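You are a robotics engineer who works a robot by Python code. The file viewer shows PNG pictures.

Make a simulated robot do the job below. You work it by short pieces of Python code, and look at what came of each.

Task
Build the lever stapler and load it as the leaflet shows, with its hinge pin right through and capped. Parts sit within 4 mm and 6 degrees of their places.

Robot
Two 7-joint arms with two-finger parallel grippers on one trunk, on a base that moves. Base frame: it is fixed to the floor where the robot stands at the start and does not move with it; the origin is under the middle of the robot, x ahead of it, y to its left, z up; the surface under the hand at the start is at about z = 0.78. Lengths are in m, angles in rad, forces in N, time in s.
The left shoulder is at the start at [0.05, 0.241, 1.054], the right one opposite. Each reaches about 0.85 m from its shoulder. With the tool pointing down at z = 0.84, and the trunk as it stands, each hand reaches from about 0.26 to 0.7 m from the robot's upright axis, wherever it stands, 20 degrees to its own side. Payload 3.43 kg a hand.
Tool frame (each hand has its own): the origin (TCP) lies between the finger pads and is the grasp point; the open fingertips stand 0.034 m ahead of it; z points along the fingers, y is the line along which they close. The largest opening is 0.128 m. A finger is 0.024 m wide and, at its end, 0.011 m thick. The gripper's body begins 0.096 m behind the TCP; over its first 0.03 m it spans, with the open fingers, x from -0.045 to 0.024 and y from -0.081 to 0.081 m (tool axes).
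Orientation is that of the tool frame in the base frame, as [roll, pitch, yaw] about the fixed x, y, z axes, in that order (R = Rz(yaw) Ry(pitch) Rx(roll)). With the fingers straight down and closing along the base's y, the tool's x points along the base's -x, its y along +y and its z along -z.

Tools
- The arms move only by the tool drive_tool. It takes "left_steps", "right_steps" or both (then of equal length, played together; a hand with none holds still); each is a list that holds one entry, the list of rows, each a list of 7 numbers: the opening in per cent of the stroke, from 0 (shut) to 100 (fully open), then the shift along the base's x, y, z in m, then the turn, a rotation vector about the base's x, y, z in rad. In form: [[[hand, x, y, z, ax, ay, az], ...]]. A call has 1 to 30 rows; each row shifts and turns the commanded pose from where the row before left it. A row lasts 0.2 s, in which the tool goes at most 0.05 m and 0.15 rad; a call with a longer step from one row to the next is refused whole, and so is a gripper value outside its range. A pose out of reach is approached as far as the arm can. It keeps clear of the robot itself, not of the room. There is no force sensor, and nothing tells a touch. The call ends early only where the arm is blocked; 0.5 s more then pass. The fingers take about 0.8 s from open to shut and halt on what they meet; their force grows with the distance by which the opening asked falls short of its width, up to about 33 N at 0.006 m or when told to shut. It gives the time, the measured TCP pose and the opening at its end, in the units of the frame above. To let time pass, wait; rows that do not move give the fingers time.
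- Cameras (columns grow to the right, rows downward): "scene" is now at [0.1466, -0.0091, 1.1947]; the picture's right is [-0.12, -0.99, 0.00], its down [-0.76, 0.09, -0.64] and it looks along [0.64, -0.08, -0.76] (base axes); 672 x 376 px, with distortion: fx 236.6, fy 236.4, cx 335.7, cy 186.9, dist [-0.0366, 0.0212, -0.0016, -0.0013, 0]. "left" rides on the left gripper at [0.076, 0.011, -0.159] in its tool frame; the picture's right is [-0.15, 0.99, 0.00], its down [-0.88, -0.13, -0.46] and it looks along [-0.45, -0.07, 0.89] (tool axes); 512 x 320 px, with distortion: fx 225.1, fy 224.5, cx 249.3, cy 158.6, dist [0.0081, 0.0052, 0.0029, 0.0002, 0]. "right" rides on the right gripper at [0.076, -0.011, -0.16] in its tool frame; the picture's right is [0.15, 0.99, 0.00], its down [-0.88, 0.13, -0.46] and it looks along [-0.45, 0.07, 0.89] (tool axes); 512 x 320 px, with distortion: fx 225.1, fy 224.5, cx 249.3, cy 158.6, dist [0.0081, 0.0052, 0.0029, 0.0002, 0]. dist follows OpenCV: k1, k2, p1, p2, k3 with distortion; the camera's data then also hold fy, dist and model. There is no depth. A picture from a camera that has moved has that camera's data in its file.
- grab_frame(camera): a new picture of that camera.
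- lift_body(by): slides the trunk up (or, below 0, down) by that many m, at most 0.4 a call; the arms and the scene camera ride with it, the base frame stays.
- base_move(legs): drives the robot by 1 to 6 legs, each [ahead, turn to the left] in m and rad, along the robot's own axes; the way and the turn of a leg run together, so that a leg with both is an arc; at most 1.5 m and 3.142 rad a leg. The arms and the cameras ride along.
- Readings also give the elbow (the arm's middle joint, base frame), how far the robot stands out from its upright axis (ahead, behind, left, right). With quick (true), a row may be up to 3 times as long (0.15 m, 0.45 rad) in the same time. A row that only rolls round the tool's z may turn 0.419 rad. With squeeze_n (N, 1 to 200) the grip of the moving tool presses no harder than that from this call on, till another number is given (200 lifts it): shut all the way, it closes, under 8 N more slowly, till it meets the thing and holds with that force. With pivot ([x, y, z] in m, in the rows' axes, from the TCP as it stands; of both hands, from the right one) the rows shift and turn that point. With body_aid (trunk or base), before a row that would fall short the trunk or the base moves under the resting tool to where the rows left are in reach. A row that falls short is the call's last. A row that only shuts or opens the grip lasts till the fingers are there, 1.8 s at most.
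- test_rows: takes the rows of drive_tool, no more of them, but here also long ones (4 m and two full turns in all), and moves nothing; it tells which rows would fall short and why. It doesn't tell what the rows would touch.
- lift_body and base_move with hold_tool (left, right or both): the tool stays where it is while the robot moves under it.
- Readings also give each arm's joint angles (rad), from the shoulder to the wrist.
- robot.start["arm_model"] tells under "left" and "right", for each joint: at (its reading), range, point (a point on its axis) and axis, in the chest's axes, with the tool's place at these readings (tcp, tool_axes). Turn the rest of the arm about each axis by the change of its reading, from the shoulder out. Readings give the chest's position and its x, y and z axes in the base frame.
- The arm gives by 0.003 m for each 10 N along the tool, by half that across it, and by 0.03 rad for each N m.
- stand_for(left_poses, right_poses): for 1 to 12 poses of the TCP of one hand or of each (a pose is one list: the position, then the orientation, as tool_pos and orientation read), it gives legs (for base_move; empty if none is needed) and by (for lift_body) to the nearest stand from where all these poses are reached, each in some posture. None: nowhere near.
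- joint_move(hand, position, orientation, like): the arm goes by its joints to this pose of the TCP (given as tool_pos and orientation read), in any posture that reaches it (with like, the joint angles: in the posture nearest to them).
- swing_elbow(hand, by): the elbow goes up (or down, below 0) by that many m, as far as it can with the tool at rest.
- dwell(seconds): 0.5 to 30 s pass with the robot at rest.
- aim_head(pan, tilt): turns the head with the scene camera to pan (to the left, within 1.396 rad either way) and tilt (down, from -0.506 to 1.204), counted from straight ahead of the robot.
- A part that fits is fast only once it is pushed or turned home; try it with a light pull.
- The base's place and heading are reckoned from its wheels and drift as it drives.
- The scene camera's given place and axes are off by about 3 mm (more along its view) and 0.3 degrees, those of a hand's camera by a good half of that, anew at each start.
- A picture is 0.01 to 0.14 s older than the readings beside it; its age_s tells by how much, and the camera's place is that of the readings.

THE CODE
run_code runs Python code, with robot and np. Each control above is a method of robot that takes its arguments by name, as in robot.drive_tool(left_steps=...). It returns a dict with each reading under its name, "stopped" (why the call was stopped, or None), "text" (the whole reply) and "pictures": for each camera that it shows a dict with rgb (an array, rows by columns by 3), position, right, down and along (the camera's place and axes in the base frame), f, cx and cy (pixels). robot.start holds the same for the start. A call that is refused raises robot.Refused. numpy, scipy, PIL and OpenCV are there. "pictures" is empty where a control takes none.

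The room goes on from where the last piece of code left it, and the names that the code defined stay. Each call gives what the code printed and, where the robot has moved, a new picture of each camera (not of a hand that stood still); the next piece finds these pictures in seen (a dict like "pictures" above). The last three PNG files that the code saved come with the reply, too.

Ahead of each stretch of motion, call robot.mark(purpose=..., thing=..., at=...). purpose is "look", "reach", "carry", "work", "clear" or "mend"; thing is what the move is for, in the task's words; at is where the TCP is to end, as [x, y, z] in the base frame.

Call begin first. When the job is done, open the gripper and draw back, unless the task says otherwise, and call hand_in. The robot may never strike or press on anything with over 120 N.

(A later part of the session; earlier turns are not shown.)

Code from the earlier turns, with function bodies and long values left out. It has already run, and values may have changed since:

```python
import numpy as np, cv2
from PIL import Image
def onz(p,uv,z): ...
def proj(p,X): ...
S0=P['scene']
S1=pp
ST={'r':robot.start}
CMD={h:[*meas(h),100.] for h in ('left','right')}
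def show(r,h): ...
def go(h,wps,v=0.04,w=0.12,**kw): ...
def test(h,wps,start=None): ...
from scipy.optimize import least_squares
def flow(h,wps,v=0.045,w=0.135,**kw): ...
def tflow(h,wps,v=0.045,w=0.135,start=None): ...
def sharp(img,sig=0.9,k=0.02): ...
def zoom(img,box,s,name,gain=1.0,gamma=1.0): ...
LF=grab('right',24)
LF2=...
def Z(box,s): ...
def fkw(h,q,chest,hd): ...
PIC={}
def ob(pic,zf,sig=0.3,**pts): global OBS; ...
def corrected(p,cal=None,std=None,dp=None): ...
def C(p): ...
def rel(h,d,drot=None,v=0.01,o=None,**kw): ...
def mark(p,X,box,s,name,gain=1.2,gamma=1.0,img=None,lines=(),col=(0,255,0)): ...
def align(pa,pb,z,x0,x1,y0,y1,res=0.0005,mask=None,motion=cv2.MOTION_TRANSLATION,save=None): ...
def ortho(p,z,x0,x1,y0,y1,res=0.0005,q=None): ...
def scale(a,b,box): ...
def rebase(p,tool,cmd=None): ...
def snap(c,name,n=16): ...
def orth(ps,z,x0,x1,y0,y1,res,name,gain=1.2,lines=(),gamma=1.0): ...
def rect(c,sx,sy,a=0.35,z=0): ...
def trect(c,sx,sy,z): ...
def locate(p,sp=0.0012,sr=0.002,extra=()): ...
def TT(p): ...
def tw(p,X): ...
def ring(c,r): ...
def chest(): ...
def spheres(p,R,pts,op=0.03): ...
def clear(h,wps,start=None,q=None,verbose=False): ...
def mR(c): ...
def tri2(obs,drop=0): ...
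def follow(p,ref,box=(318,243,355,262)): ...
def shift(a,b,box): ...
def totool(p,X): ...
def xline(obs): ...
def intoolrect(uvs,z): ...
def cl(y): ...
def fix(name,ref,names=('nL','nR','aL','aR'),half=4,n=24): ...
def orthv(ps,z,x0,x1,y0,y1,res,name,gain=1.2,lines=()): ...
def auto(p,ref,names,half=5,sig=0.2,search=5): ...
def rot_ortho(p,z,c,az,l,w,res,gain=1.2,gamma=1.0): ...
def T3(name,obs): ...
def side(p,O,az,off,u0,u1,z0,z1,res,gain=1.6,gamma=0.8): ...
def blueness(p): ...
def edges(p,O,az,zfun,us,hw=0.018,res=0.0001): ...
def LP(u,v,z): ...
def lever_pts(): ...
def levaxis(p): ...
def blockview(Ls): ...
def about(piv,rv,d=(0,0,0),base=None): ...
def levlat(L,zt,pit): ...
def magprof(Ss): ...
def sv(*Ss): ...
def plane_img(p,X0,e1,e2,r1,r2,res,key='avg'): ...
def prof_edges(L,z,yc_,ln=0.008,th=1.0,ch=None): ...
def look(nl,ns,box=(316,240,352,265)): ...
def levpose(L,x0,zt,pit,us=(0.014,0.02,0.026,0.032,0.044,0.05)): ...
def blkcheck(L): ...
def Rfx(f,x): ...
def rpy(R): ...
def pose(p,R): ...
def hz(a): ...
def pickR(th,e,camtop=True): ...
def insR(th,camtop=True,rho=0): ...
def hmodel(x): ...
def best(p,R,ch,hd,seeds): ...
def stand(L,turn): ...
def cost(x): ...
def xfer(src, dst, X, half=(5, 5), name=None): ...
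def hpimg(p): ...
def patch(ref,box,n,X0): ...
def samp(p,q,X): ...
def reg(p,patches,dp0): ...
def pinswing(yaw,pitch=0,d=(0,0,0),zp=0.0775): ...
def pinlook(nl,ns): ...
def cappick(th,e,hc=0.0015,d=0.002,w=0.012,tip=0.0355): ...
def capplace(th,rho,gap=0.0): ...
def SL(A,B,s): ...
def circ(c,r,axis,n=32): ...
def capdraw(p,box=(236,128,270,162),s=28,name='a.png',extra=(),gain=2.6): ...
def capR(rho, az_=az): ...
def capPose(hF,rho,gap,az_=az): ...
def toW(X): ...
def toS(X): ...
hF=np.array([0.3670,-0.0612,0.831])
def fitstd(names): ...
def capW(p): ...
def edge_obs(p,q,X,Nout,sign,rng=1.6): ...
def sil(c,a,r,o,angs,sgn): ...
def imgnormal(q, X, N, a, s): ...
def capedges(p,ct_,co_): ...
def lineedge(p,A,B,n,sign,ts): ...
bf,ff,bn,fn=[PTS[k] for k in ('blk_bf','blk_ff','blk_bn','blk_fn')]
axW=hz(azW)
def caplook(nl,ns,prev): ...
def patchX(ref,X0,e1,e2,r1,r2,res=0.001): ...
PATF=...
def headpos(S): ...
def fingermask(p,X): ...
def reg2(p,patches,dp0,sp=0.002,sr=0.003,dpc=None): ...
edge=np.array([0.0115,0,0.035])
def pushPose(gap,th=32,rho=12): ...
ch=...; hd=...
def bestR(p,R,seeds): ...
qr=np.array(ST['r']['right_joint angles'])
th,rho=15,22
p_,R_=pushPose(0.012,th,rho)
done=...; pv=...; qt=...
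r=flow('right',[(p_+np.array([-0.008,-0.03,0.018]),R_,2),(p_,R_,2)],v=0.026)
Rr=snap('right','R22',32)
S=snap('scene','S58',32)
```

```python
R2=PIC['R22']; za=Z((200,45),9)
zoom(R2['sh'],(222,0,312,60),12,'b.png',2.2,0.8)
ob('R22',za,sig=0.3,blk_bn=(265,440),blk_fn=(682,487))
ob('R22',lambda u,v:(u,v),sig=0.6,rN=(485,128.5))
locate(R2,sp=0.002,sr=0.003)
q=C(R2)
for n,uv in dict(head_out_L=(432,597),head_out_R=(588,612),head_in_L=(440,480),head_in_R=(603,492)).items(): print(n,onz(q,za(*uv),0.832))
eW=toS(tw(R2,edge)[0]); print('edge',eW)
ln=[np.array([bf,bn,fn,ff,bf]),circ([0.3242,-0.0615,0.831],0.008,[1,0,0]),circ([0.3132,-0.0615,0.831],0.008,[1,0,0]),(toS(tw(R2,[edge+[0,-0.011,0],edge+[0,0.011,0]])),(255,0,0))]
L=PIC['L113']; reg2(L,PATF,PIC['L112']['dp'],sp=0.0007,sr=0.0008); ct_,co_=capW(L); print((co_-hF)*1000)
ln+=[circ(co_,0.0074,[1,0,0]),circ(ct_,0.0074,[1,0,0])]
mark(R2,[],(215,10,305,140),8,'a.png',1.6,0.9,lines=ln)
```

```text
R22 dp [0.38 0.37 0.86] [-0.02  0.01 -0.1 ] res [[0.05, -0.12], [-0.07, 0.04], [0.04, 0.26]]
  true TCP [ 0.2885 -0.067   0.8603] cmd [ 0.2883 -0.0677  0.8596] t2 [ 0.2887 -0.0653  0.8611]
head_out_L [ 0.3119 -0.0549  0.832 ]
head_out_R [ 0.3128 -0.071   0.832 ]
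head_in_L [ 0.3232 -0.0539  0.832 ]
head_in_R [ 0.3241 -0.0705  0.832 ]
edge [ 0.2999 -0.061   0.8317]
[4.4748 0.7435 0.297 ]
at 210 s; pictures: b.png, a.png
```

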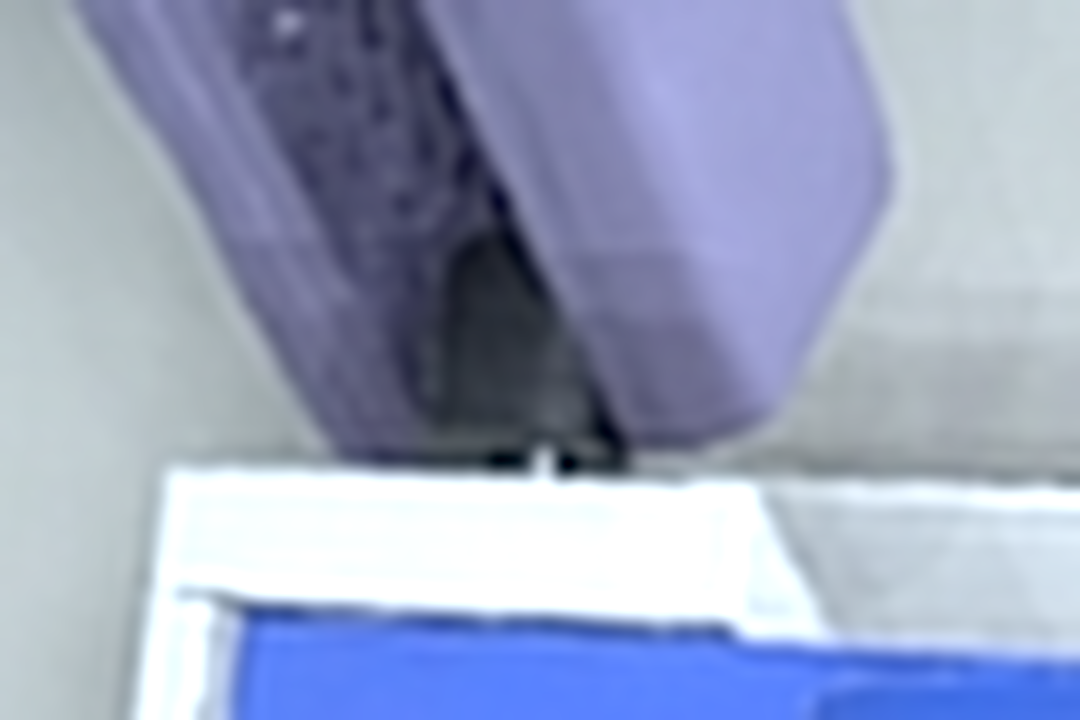

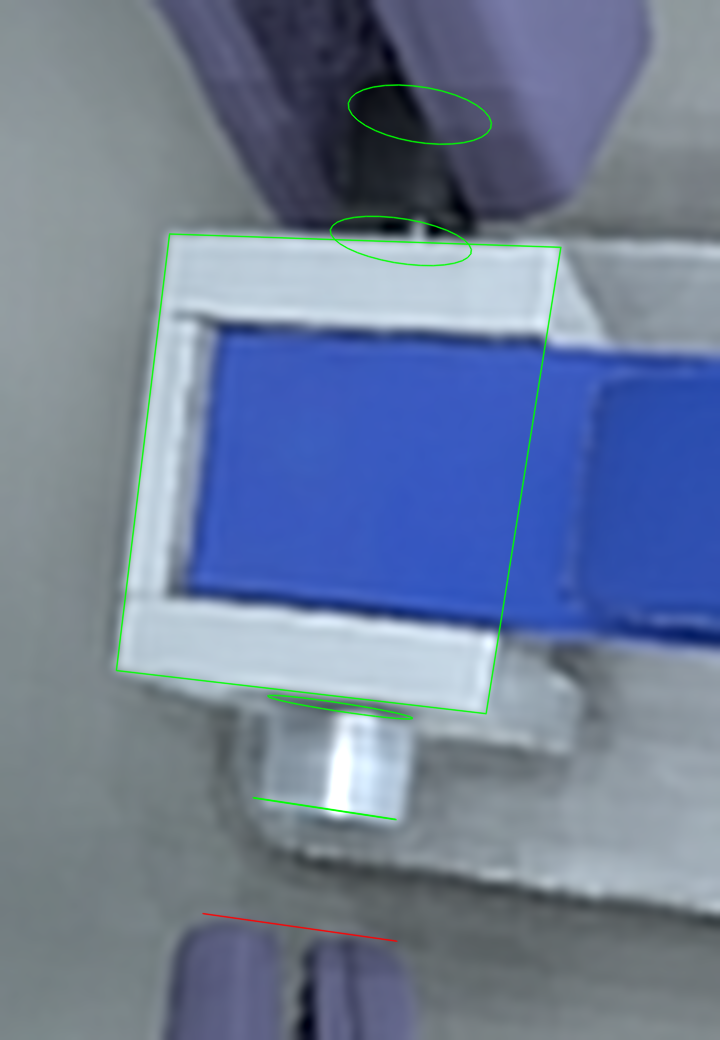

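```python
robot.mark(purpose='work',thing='hinge pin head',at=(CMD['right'][0]+0.0155*axW).tolist())
r=go('right',[(CMD['right'][0]+0.011*axW+np.array([0,-0.0015,-0.0003]),R_,None,0.006),(CMD['right'][0]+0.0155*axW+np.array([0,-0.0015,-0.0003]),R_,None,0.0025)]); print(r['left_tool_pos'],r['left_orientation'])
def rlook(n):
    p=snap('right',n,32)
    a=zoom(p['sh'],(218,18,308,150),8,'a.png',1.7,0.85); b=zoom(PIC[RP[0]]['sh'],(218,18,308,150),8,'a.png',1.7,0.85); Image.fromarray(np.hstack([b,a])).save('a.png'); RP[0]=n; return p
RP=['R22']; R3=rlook('R23')
L=snap('left','L114',32); print(reg2(L,PATF,PIC['L113']['dp'],sp=0.001,sr=0.001)); ct_,co_=capW(L); print((co_-hF)*1000)
zoom(L['sh'],(234,128,274,186),14,'b.png',1.9,0.9)
```

```text
right t 210.9 pos [ 0.3026 -0.0692  0.8574] err(mm) [-1.2  0.6 -1.9] rot err(deg) [-0.09  0.44  0.51] open 0.0024 stopped None
  joints [1.642, 0.255, -1.592, 1.957, -1.597, 1.096, 1.216] elbow [0.0886, -0.4142, 1.0755] chest [-0.0386, 0.0338, 1.0548]
[0.4083, -0.0529, 0.8534] [2.743, 0.483, -0.234]
(array([ 0.0014,  0.0011, -0.0002, -0.0015,  0.0002, -0.0012]), np.float64(0.050903875348922024))
[4.5238 0.6506 0.2633]
at 211 s; pictures: scene, right, a.png, b.png
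```

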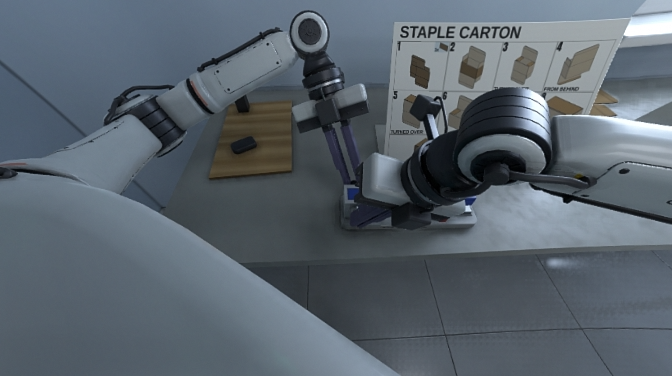

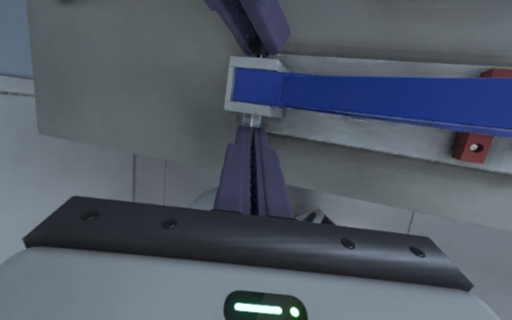

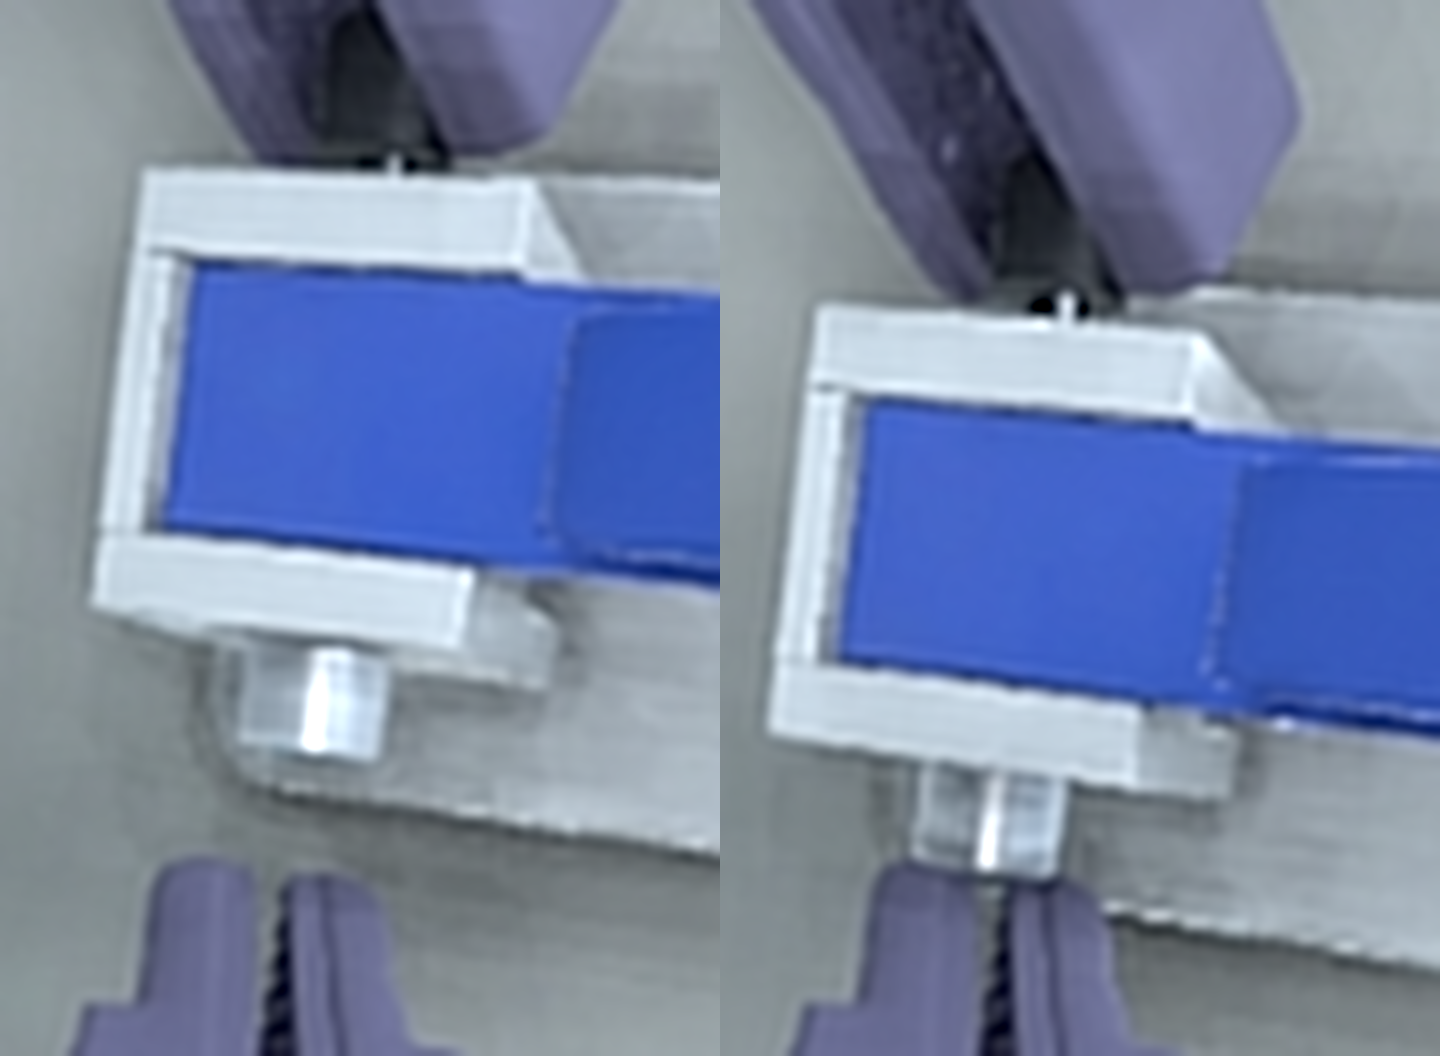

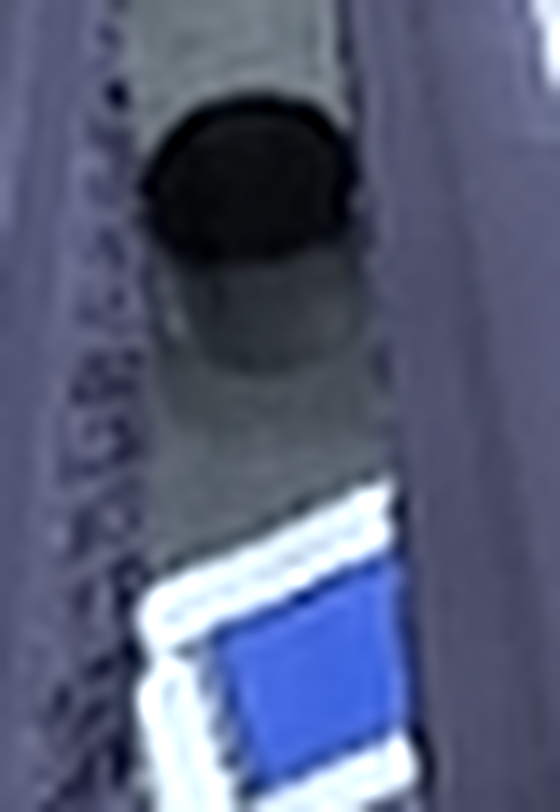

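```python
def both(dl,dr,n):
    rl=[[float(CMD['left'][2])]+list(map(float,np.array(dl)/n))+[0,0,0]]*n; rr=[[float(CMD['right'][2])]+list(map(float,np.array(dr)/n))+[0,0,0]]*n
    r=robot.drive_tool(left_steps=[rl],right_steps=[rr]); ST['r']=r
    CMD['left'][0]=CMD['left'][0]+dl; CMD['right'][0]=CMD['right'][0]+dr; show(r,'left'); show(r,'right'); return r
robot.mark(purpose='work',thing='cap',at=(CMD['left'][0]-0.007*axW).tolist())
r=both(-0.007*axW+np.array([0,-0.0004,-0.0002]),0.001*axW,4)
R4=rlook('R24')
L=snap('left','L115',32); print(reg2(L,PATF,PIC['L114']['dp'],sp=0.0015,sr=0.002)); ct_,co_=capW(L); print((co_-hF)*1000)
zoom(L['sh'],(234,128,274,186),14,'b.png',1.9,0.9)
```

```text
left t 212.1 pos [ 0.4047 -0.0536  0.8534] err(mm) [3.8 0.8 1.7] rot err(deg) [ 0.03 -0.13 -0.13] open 0.0138 stopped None
  joints [1.047, 0.838, -0.869, 1.7, 1.857, -1.714, -1.852] elbow [0.4254, 0.2819, 0.9569] chest [-0.0385, 0.0339, 1.0548]
right t 212.1 pos [ 0.3034 -0.0687  0.8598] err(mm) [-1.4  1.1  0.5] rot err(deg) [-0.17  0.62  0.54] open 0.0024 stopped None
  joints [1.644, 0.255, -1.588, 1.951, -1.587, 1.101, 1.21] elbow [0.0896, -0.4144, 1.0788] chest [-0.0385, 0.0339, 1.0548]
(array([ 0.0001,  0.0013, -0.0009, -0.0018,  0.0015, -0.0018]), np.float64(0.05326797009495818))
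[-0.3607  0.5728  0.6323]
at 212 s; pictures: scene, left, a.png, b.png
```

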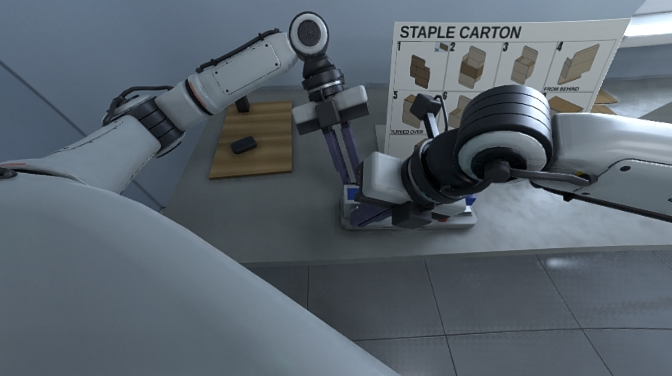

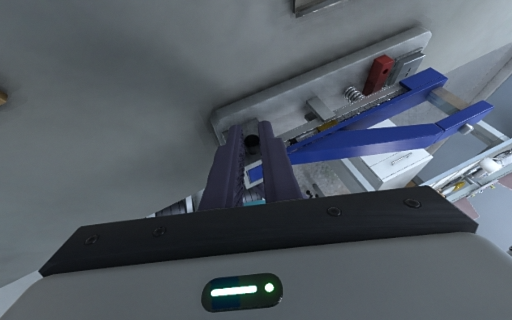

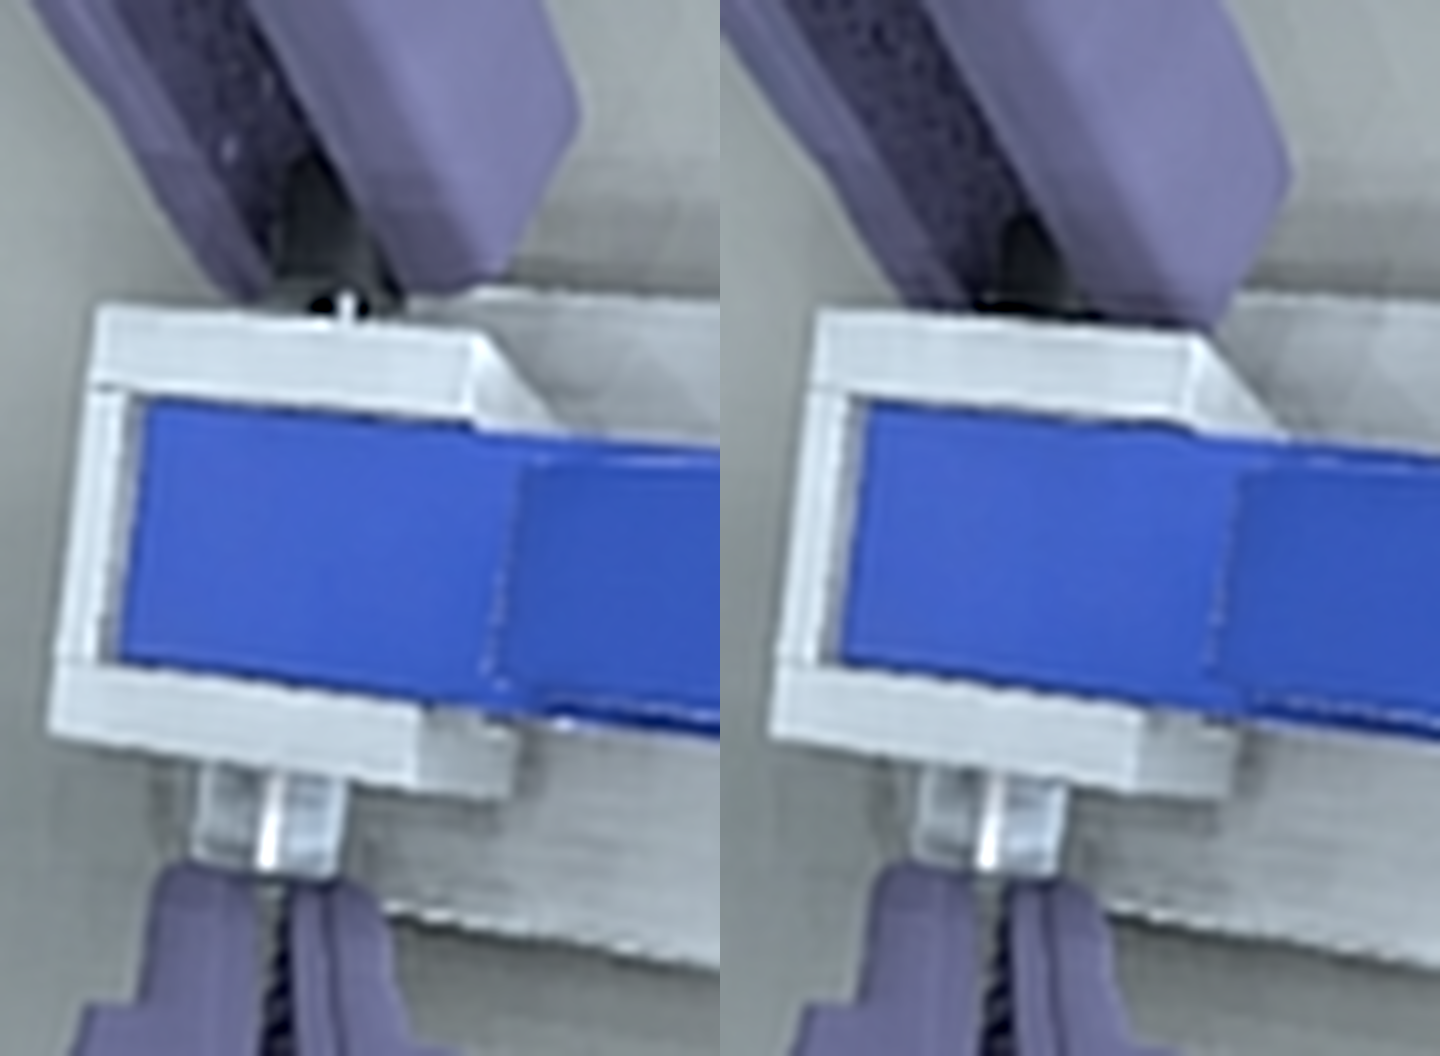

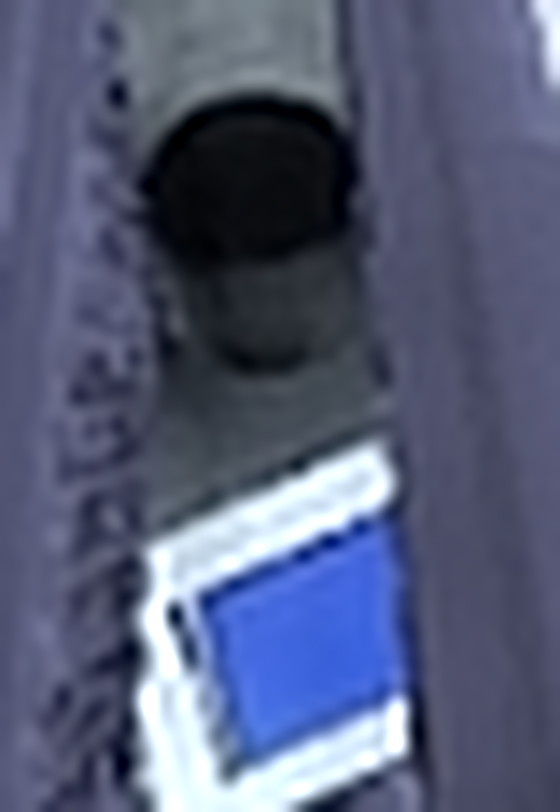

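```python
r=both(-0.002*axW,0.003*axW,2)
R5=rlook('R25')
L=snap('left','L116',32); print(reg2(L,PATF,PIC['L115']['dp'],sp=0.003,sr=0.004,dpc=PIC['L115']['dp'])); ct_,co_=capW(L); print((co_-hF)*1000)
print('left cam: block shift',shift(PIC['L115']['avg'],L['avg'],(247,160,261,182)),'cap',shift(PIC['L115']['avg'],L['avg'],(243,131,261,150)))
print('right cam: block',shift(R4['avg'],R5['avg'],(222,62,284,112)),'head',shift(R4['avg'],R5['avg'],(238,116,266,126)),'left fingers',shift(R4['avg'],R5['avg'],(225,15,295,52)))
zoom(L['sh'],(234,128,274,186),14,'b.png',1.9,0.9)
```

```text
left t 212.8 pos [ 0.4046 -0.0535  0.8535] err(mm) [5.7 0.8 1.8] rot err(deg) [-0.11 -0.51  0.24] open 0.0138 stopped None
  joints [1.045, 0.84, -0.869, 1.707, 1.855, -1.71, -1.847] elbow [0.4195, 0.2815, 0.9583] chest [-0.0386, 0.0338, 1.0548]
right t 212.8 pos [ 0.302  -0.0698  0.8585] err(mm) [-5.8  0.1 -0.8] rot err(deg) [-0.21  1.2   0.74] open 0.0024 stopped None
  joints [1.641, 0.251, -1.588, 1.941, -1.576, 1.107, 1.197] elbow [0.0896, -0.4099, 1.0765] chest [-0.0386, 0.0338, 1.0548]
(array([ 0.0004,  0.0012, -0.0008,  0.0007,  0.0049, -0.0032]), np.float64(0.05422629238609203))
[-0.121   0.537   0.7233]
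left cam: block shift [-0.1404  0.0637] cap [-0.0019 -0.0274]
right cam: block [-0.7976  0.2334] head [-0.5446  0.4958] left fingers [-0.7082  0.1463]
at 213 s; pictures: scene, a.png, b.png
```

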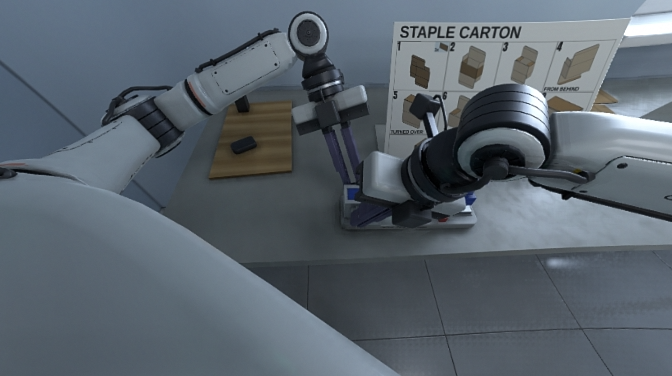

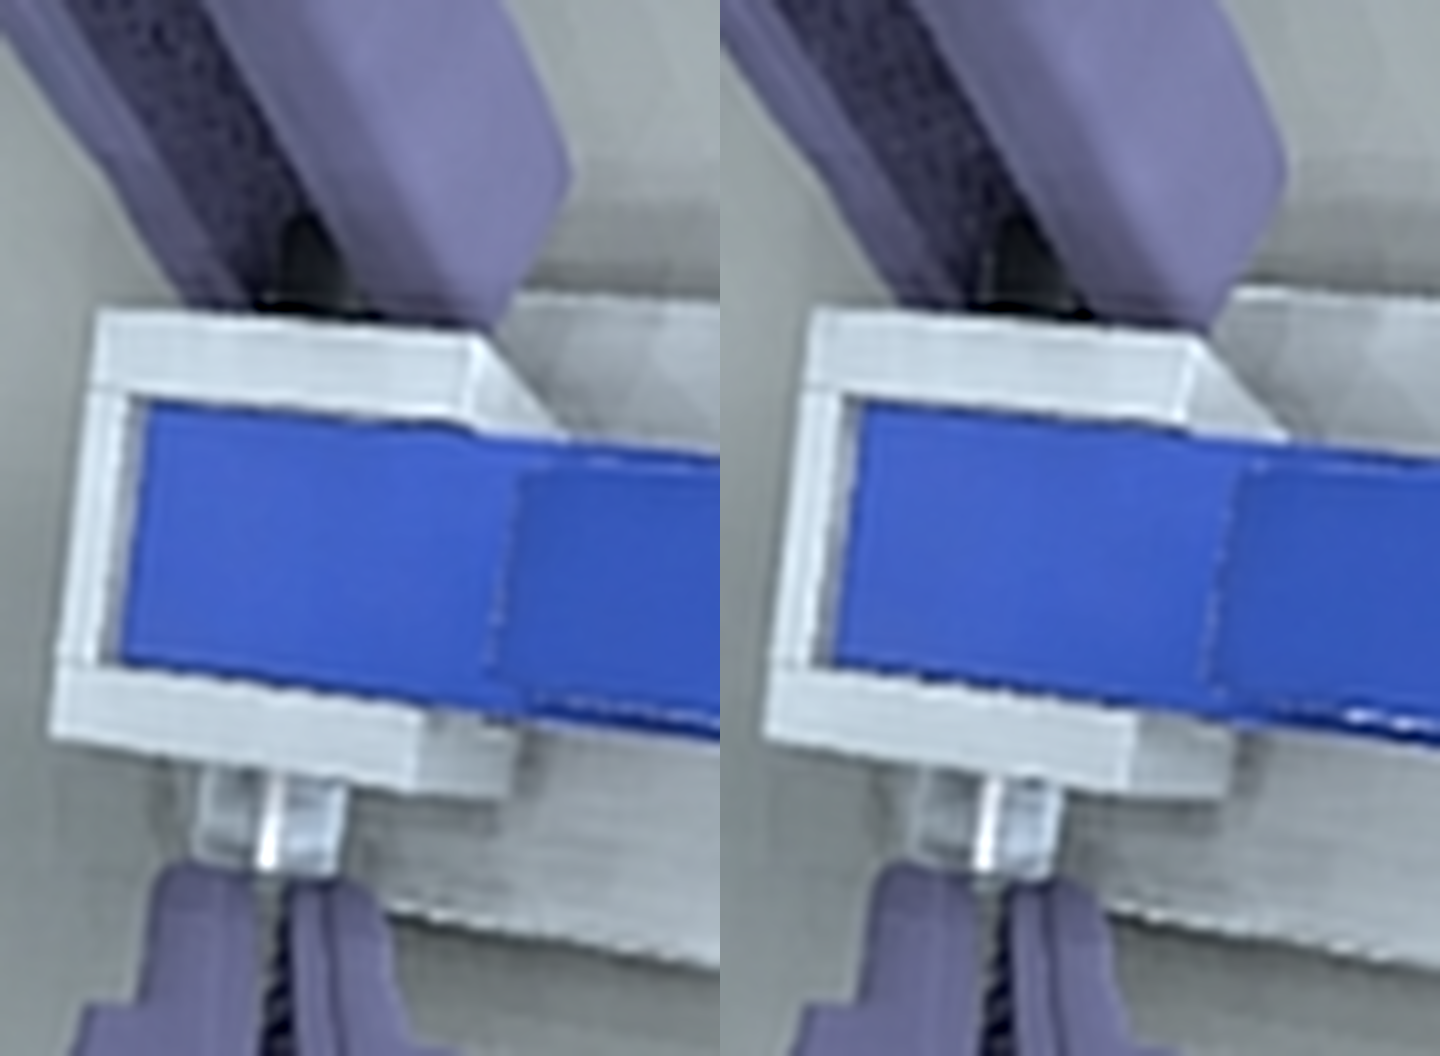

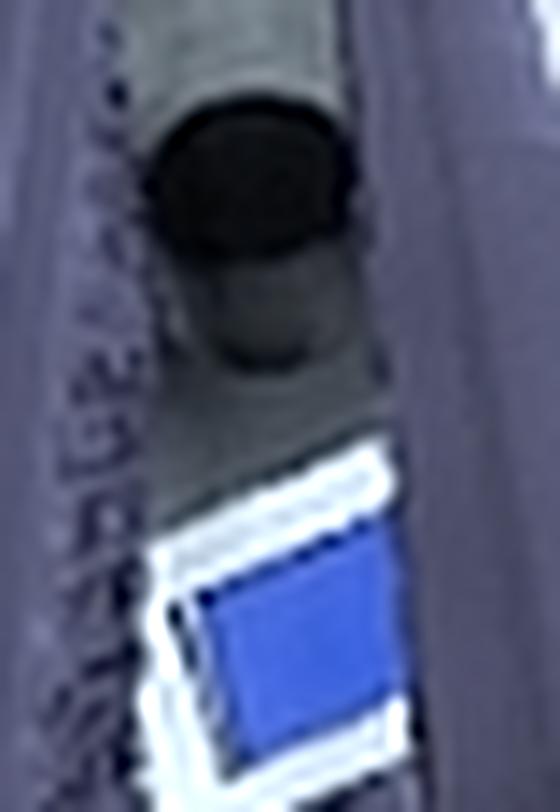

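```python
robot.mark(purpose='work',thing='cap',at=(CMD['left'][0]+0.007*axW).tolist())
r=both(0.007*axW,-0.008*axW,4)
R6=rlook('R26')
L=snap('left','L117',32); print(reg2(L,PATF,PIC['L116']['dp'],sp=0.003,sr=0.004,dpc=PIC['L116']['dp'])); ct_,co_=capW(L); print((co_-hF)*1000)
print('left cam: block shift',shift(PIC['L115']['avg'],L['avg'],(247,160,261,182)),'cap',shift(PIC['L115']['avg'],L['avg'],(243,131,261,150)),'table/leaflet',shift(PIC['L115']['avg'],L['avg'],(285,0,345,25)))
print('right cam: block',shift(R4['avg'],R6['avg'],(222,62,284,112)),'left fingers',shift(R4['avg'],R6['avg'],(225,15,295,48)))
zoom(L['sh'],(234,128,274,186),14,'b.png',1.9,0.9)
```

```text
left t 213.9 pos [ 0.4058 -0.0538  0.8528] err(mm) [-0.1  0.8  1.1] rot err(deg) [-0.08  0.07 -0.22] open 0.0138 stopped None
  joints [1.051, 0.831, -0.869, 1.681, 1.859, -1.723, -1.866] elbow [0.42, 0.2806, 0.9589] chest [-0.0382, 0.0339, 1.0548]
right t 213.9 pos [ 0.2997 -0.0691  0.8594] err(mm) [-0.1  0.5  0.1] rot err(deg) [-0.19  0.05  0.15] open 0.0024 stopped None
  joints [1.644, 0.264, -1.59, 1.972, -1.607, 1.096, 1.23] elbow [0.0869, -0.4136, 1.0776] chest [-0.0382, 0.0339, 1.0548]
(array([ 0.0024,  0.0013,  0.0001,  0.0006,  0.0064, -0.0044]), np.float64(0.05009345380069603))
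[3.1262 0.3077 0.3621]
Traceback (most recent call last):
  File "code245", line 6, in <module>
    print('left cam: block shift',shift(PIC['L115']['avg'],L['avg'],(247,160,261,182)),'cap',shift(PIC['L115']['avg'],L['avg'],(243,131,261,150)),'table/leaflet',shift(PIC['L115']['avg'],L['avg'],(285,0,345,25)))
                                  ~~~~~^^^^^^^^^^^^^^^^^^^^^^^^^^^^^^^^^^^^^^^^^^^^^^^
  File "code73", line 4, in shift
    w=np.eye(2,3,dtype=np.float32); cc,w=cv2.findTransformECC(hp(a),hp(b),w,cv2.MOTION_TRANSLATION,(3,100,1e-6),None,1); return w[:,2]
                                         ~~~~~~~~~~~~~~~~~~~~^^^^^^^^^^^^^^^^^^^^^^^^^^^^^^^^^^^^^^^^^^^^^^^^^^^^^^^^^^
cv2.error: OpenCV(4.12.0) /io/opencv/modules/video/src/ecc.cpp:589: error: (-7:Iterations do not converge) The algorithm stopped before its convergence. The correlation is going to be minimized. Images may be uncorrelated or non-overlapped in function 'findTransformECC'
at 214 s; pictures: scene, left, a.png
```

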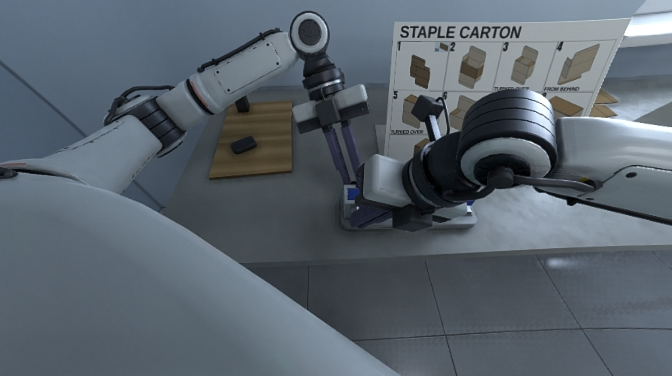

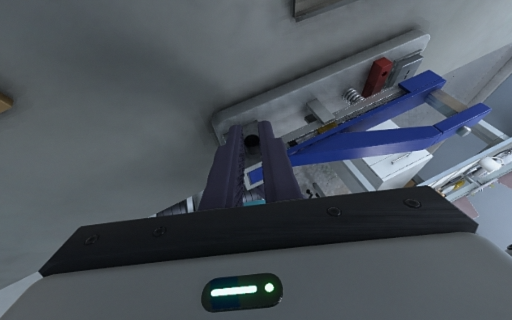

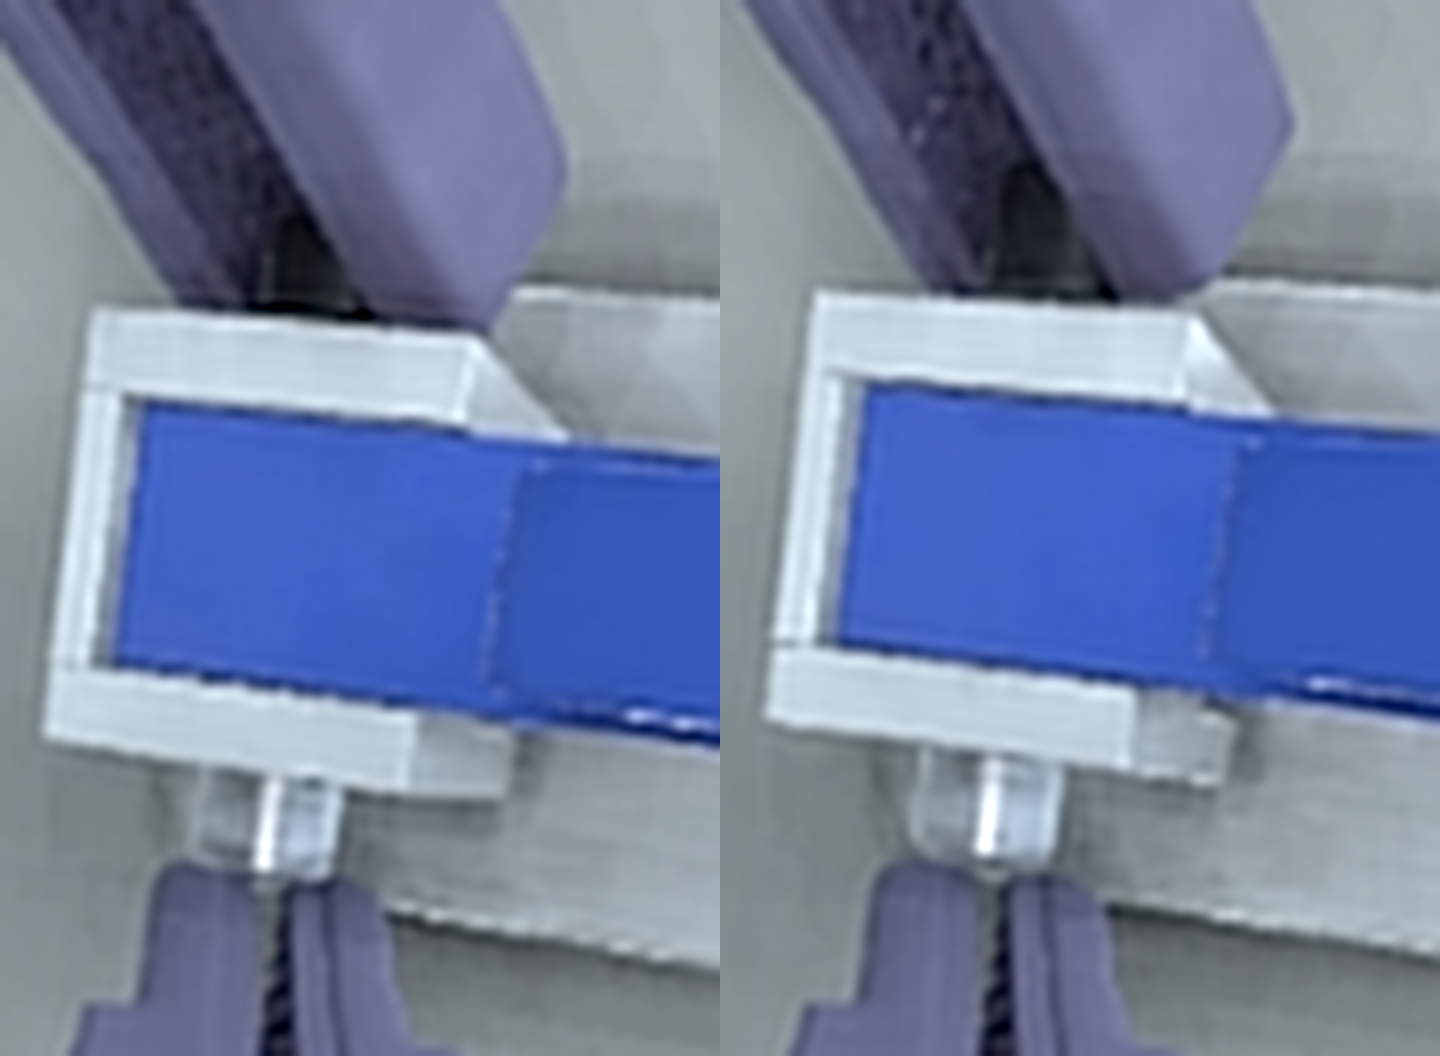

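```python
def rreg(n):
    p=PIC[n]; p.pop('dp',None)
    for it in range(3):
        E=[]
        import io,contextlib
        with contextlib.redirect_stdout(io.StringIO()):
            E+=lineedge2(p,bf,ff,[1,0,0],np.r_[np.linspace(0.05,0.2,3),np.linspace(0.75,0.95,3)])+lineedge2(p,bf,bn,[0,1,0],np.linspace(0.1,0.9,7))+lineedge2(p,bn,fn,[-1,0,0],np.r_[np.linspace(0.05,0.25,3),np.linspace(0.78,0.95,3)])
        f=lambda dp:np.r_[[((proj(corrected(p,dp=dp),x)[0]-uv)@d)/0.25 for x,uv,d,s in E],(dp-np.r_[0.0004,0.0004,0.0008,0,0,0])/np.r_[0.004,0.003,0.0015,[0.003]*3]]
        p['dp']=least_squares(f,p.get('dp',np.zeros(6)),x_scale=0.001,loss='soft_l1').x
    print(n,np.round(p['dp'][:3]*1000,2),np.round(np.degrees(p['dp'][3:]),2),len(E),'cam',np.round(C(p)['position'],4))
def lineedge2(p,A,B,n,ts):
    q=C(p); X=[A+(B-A)*t for t in ts]; N=[]
    for x in X:
        m=np.cross(B-A,x-q['position']); m/=np.linalg.norm(m); N.append(m*np.sign(m@np.array(n)))
    return edge_obs(p,q,X,N,-1,rng=2.5)
names=['R22','R23','R24','R25','R26']
for n in names: rreg(n)
ims=[]
for n in names:
    im=plane_img(PIC[n],[0.395,-0.045,0.8375],[0,-1,0],[-1,0,0],(0,0.03),(0,0.095),0.0001,'avg'); im=(255*np.clip(im/150,0,1)**0.6).astype(np.uint8).copy()
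    for y in range(0,im.shape[0],50): im[y,:12]=(255,255,0)
    for x_ in (0.367,0.3242): im[int((0.395-x_)/0.0001),::6]=(255,0,0)
    ims.append(im)
Image.fromarray(np.hstack(ims)).save('a.png')
```

```text
R22 [ 0.6   1.07 -0.73] [ 0.01  0.04 -0.3 ] 19 cam [ 0.3129 -0.1247  1.0227]
R23 [-1.11 -0.39 -0.57] [-0.02  0.01  0.09] 19 cam [ 0.3276 -0.1274  1.0213]
R24 [-1.68 -0.63 -1.2 ] [-0.    0.01  0.04] 19 cam [ 0.3284 -0.1273  1.0218]
R25 [ 1.03 -0.52 -0.8 ] [-0.    0.03 -0.04] 19 cam [ 0.3313 -0.1273  1.0211]
R26 [ 0.74 -0.74 -1.36] [ 0.02  0.03 -0.12] 19 cam [ 0.3249 -0.1279  1.0217]
at 214 s; pictures: a.png
```

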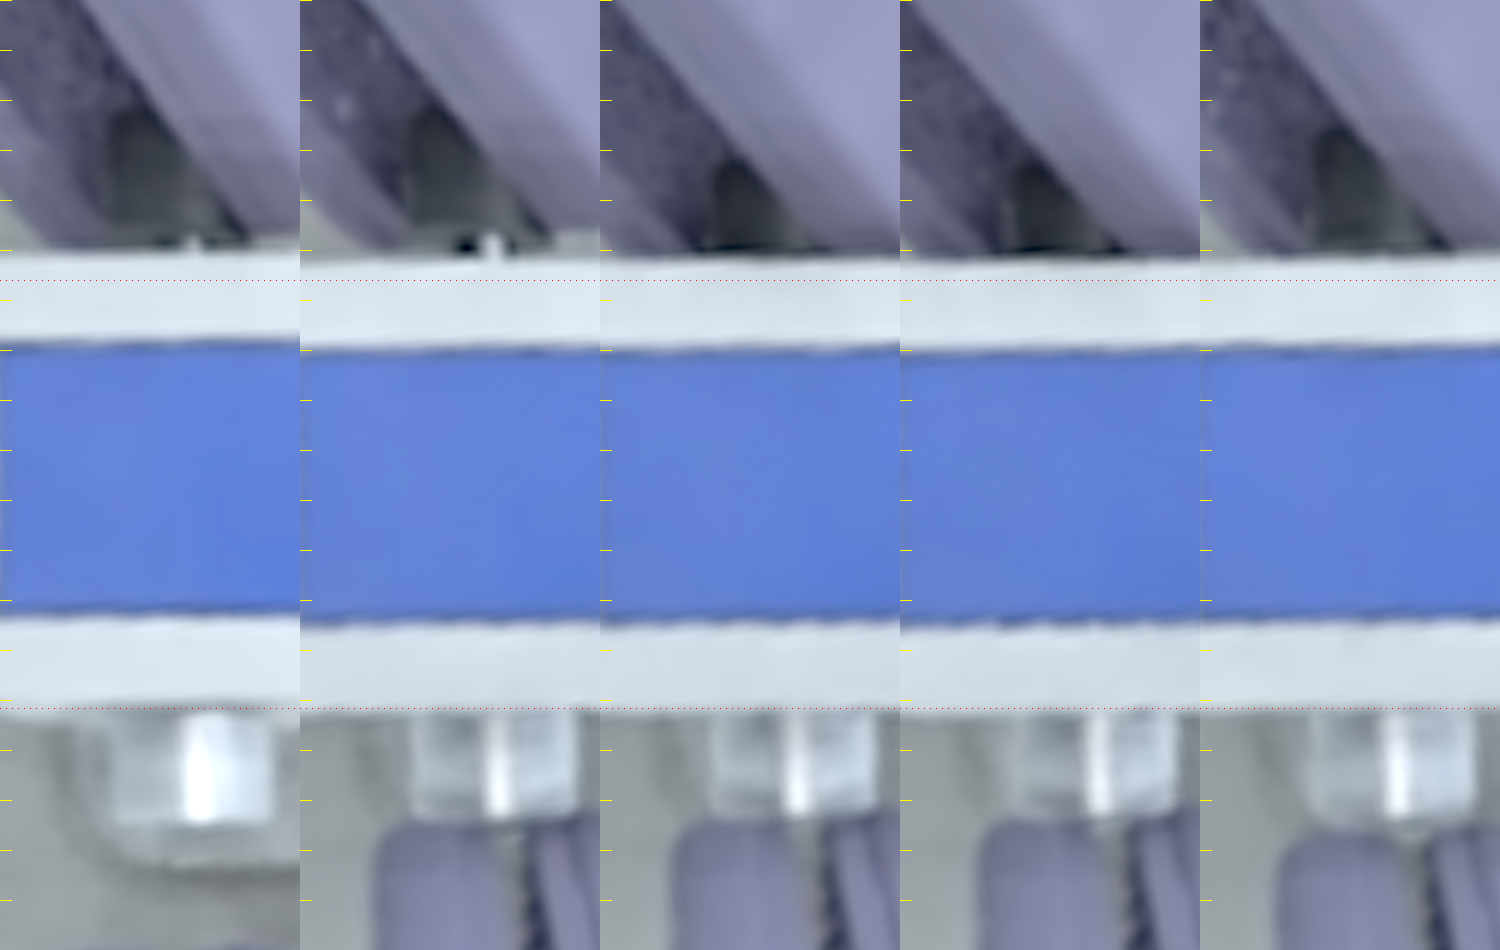

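```python
for nm,p in (('LF',LF),('LF2',LF2),('S0',S0),('S1',S1)):
    print(nm,p['rgb'].shape,[k for k in p.keys() if k in('avg','sh')])
a=LF.get('avg',LF['rgb']); b=LF2.get('avg',LF2['rgb'])
zoom(np.array(a,float),(0,0,a.shape[1],a.shape[0]),2.5,'a.png',1.2); zoom(np.array(b,float),(0,0,b.shape[1],b.shape[0]),2.5,'b.png',1.2)
```

```text
LF (320, 512, 3) ['avg']
LF2 (320, 512, 3) ['avg']
S0 (376, 672, 3) []
S1 (376, 672, 3) []
at 214 s; pictures: a.png, b.png
```

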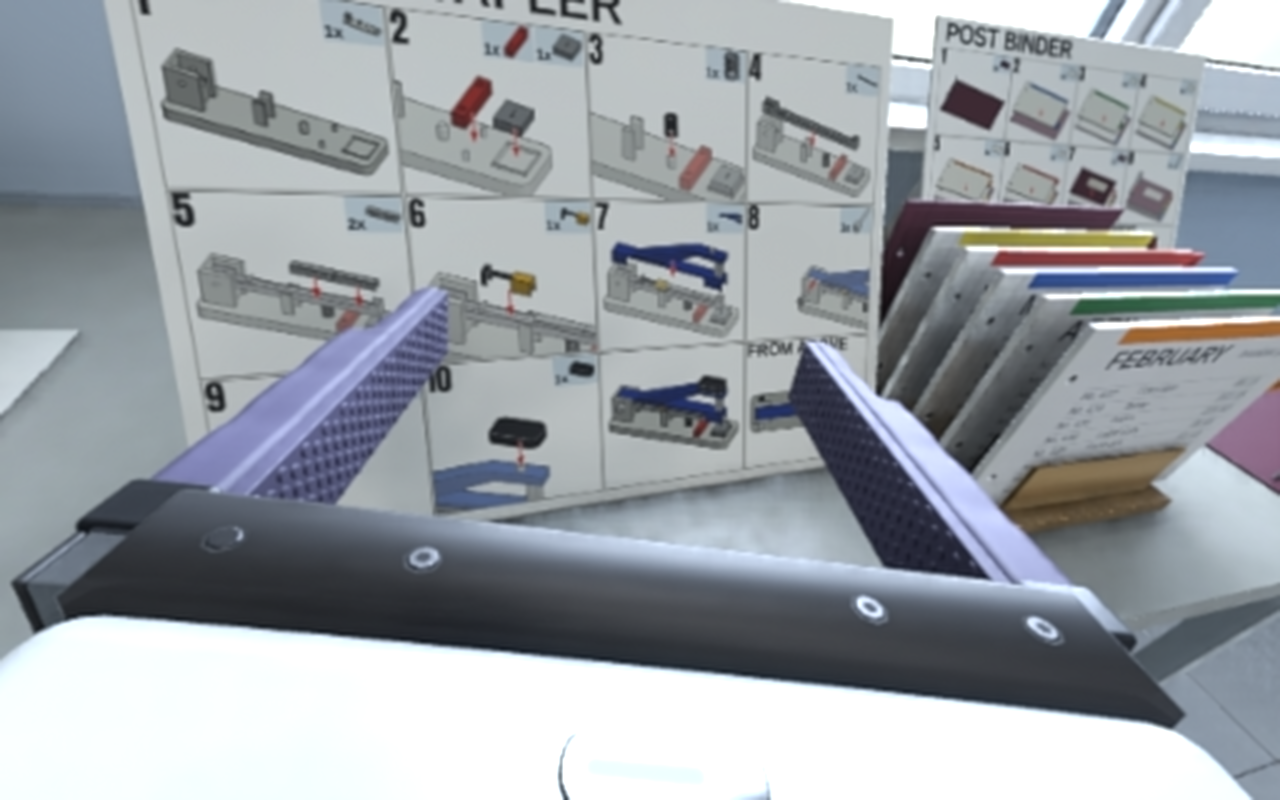

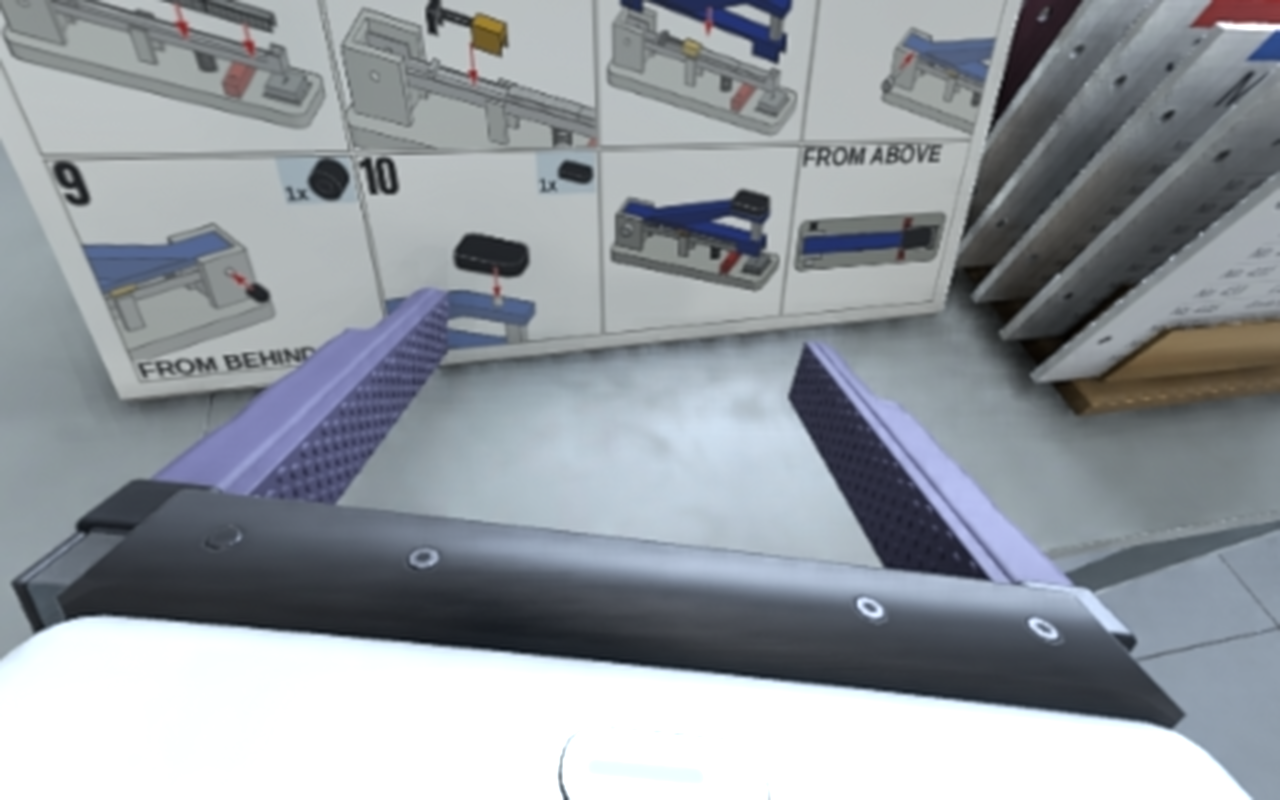

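```python
robot.mark(purpose='work',thing='cap',at=(CMD['left'][0]-0.004*axW).tolist())
r=rel('left',-0.004*axW,v=0.002)
R7=rlook('R27'); rreg('R27')
def strip(names):
    ims=[]
    for n in names:
        im=plane_img(PIC[n],[0.395,-0.045,0.8375],[0,-1,0],[-1,0,0],(0,0.03),(0,0.095),0.0001,'avg'); im=(255*np.clip(im/150,0,1)**0.6).astype(np.uint8).copy()
        for y in range(0,im.shape[0],50): im[y,:12]=(255,255,0)
        for x_ in (0.379,0.367,0.3242,0.3132): im[int((0.395-x_)/0.0001),::6]=(255,0,0)
        ims.append(im)
    Image.fromarray(np.hstack(ims)).save('a.png')
strip(['R23','R25','R26','R27'])
L=snap('left','L118',32)
for n in ('L114','L115','L116','L117','L118'):
    try: print(n,'leaflet foot',shift(PIC['L114']['avg'],PIC[n]['avg'],(283,0,345,32)),'red',shift(PIC['L114']['avg'],PIC[n]['avg'],(355,45,425,100)))
    except cv2.error: print(n,'x')
```

```text
left t 214.6 pos [ 0.4029 -0.0543  0.8529] err(mm) [1.  0.1 1.2] rot err(deg) [-0.12 -0.1  -0.22] open 0.0138 stopped None
  joints [1.045, 0.834, -0.869, 1.698, 1.859, -1.717, -1.854] elbow [0.4231, 0.2803, 0.9576] chest [-0.0382, 0.0339, 1.0548]
R27 [ 0.73 -0.94 -1.42] [-0.    0.03 -0.03] 19 cam [ 0.325  -0.1281  1.0216]
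L114 leaflet foot [-0.  0.] red [-0.  0.]
L115 x
L116 x
L117 x
L118 x
at 215 s; pictures: scene, left, a.png
```

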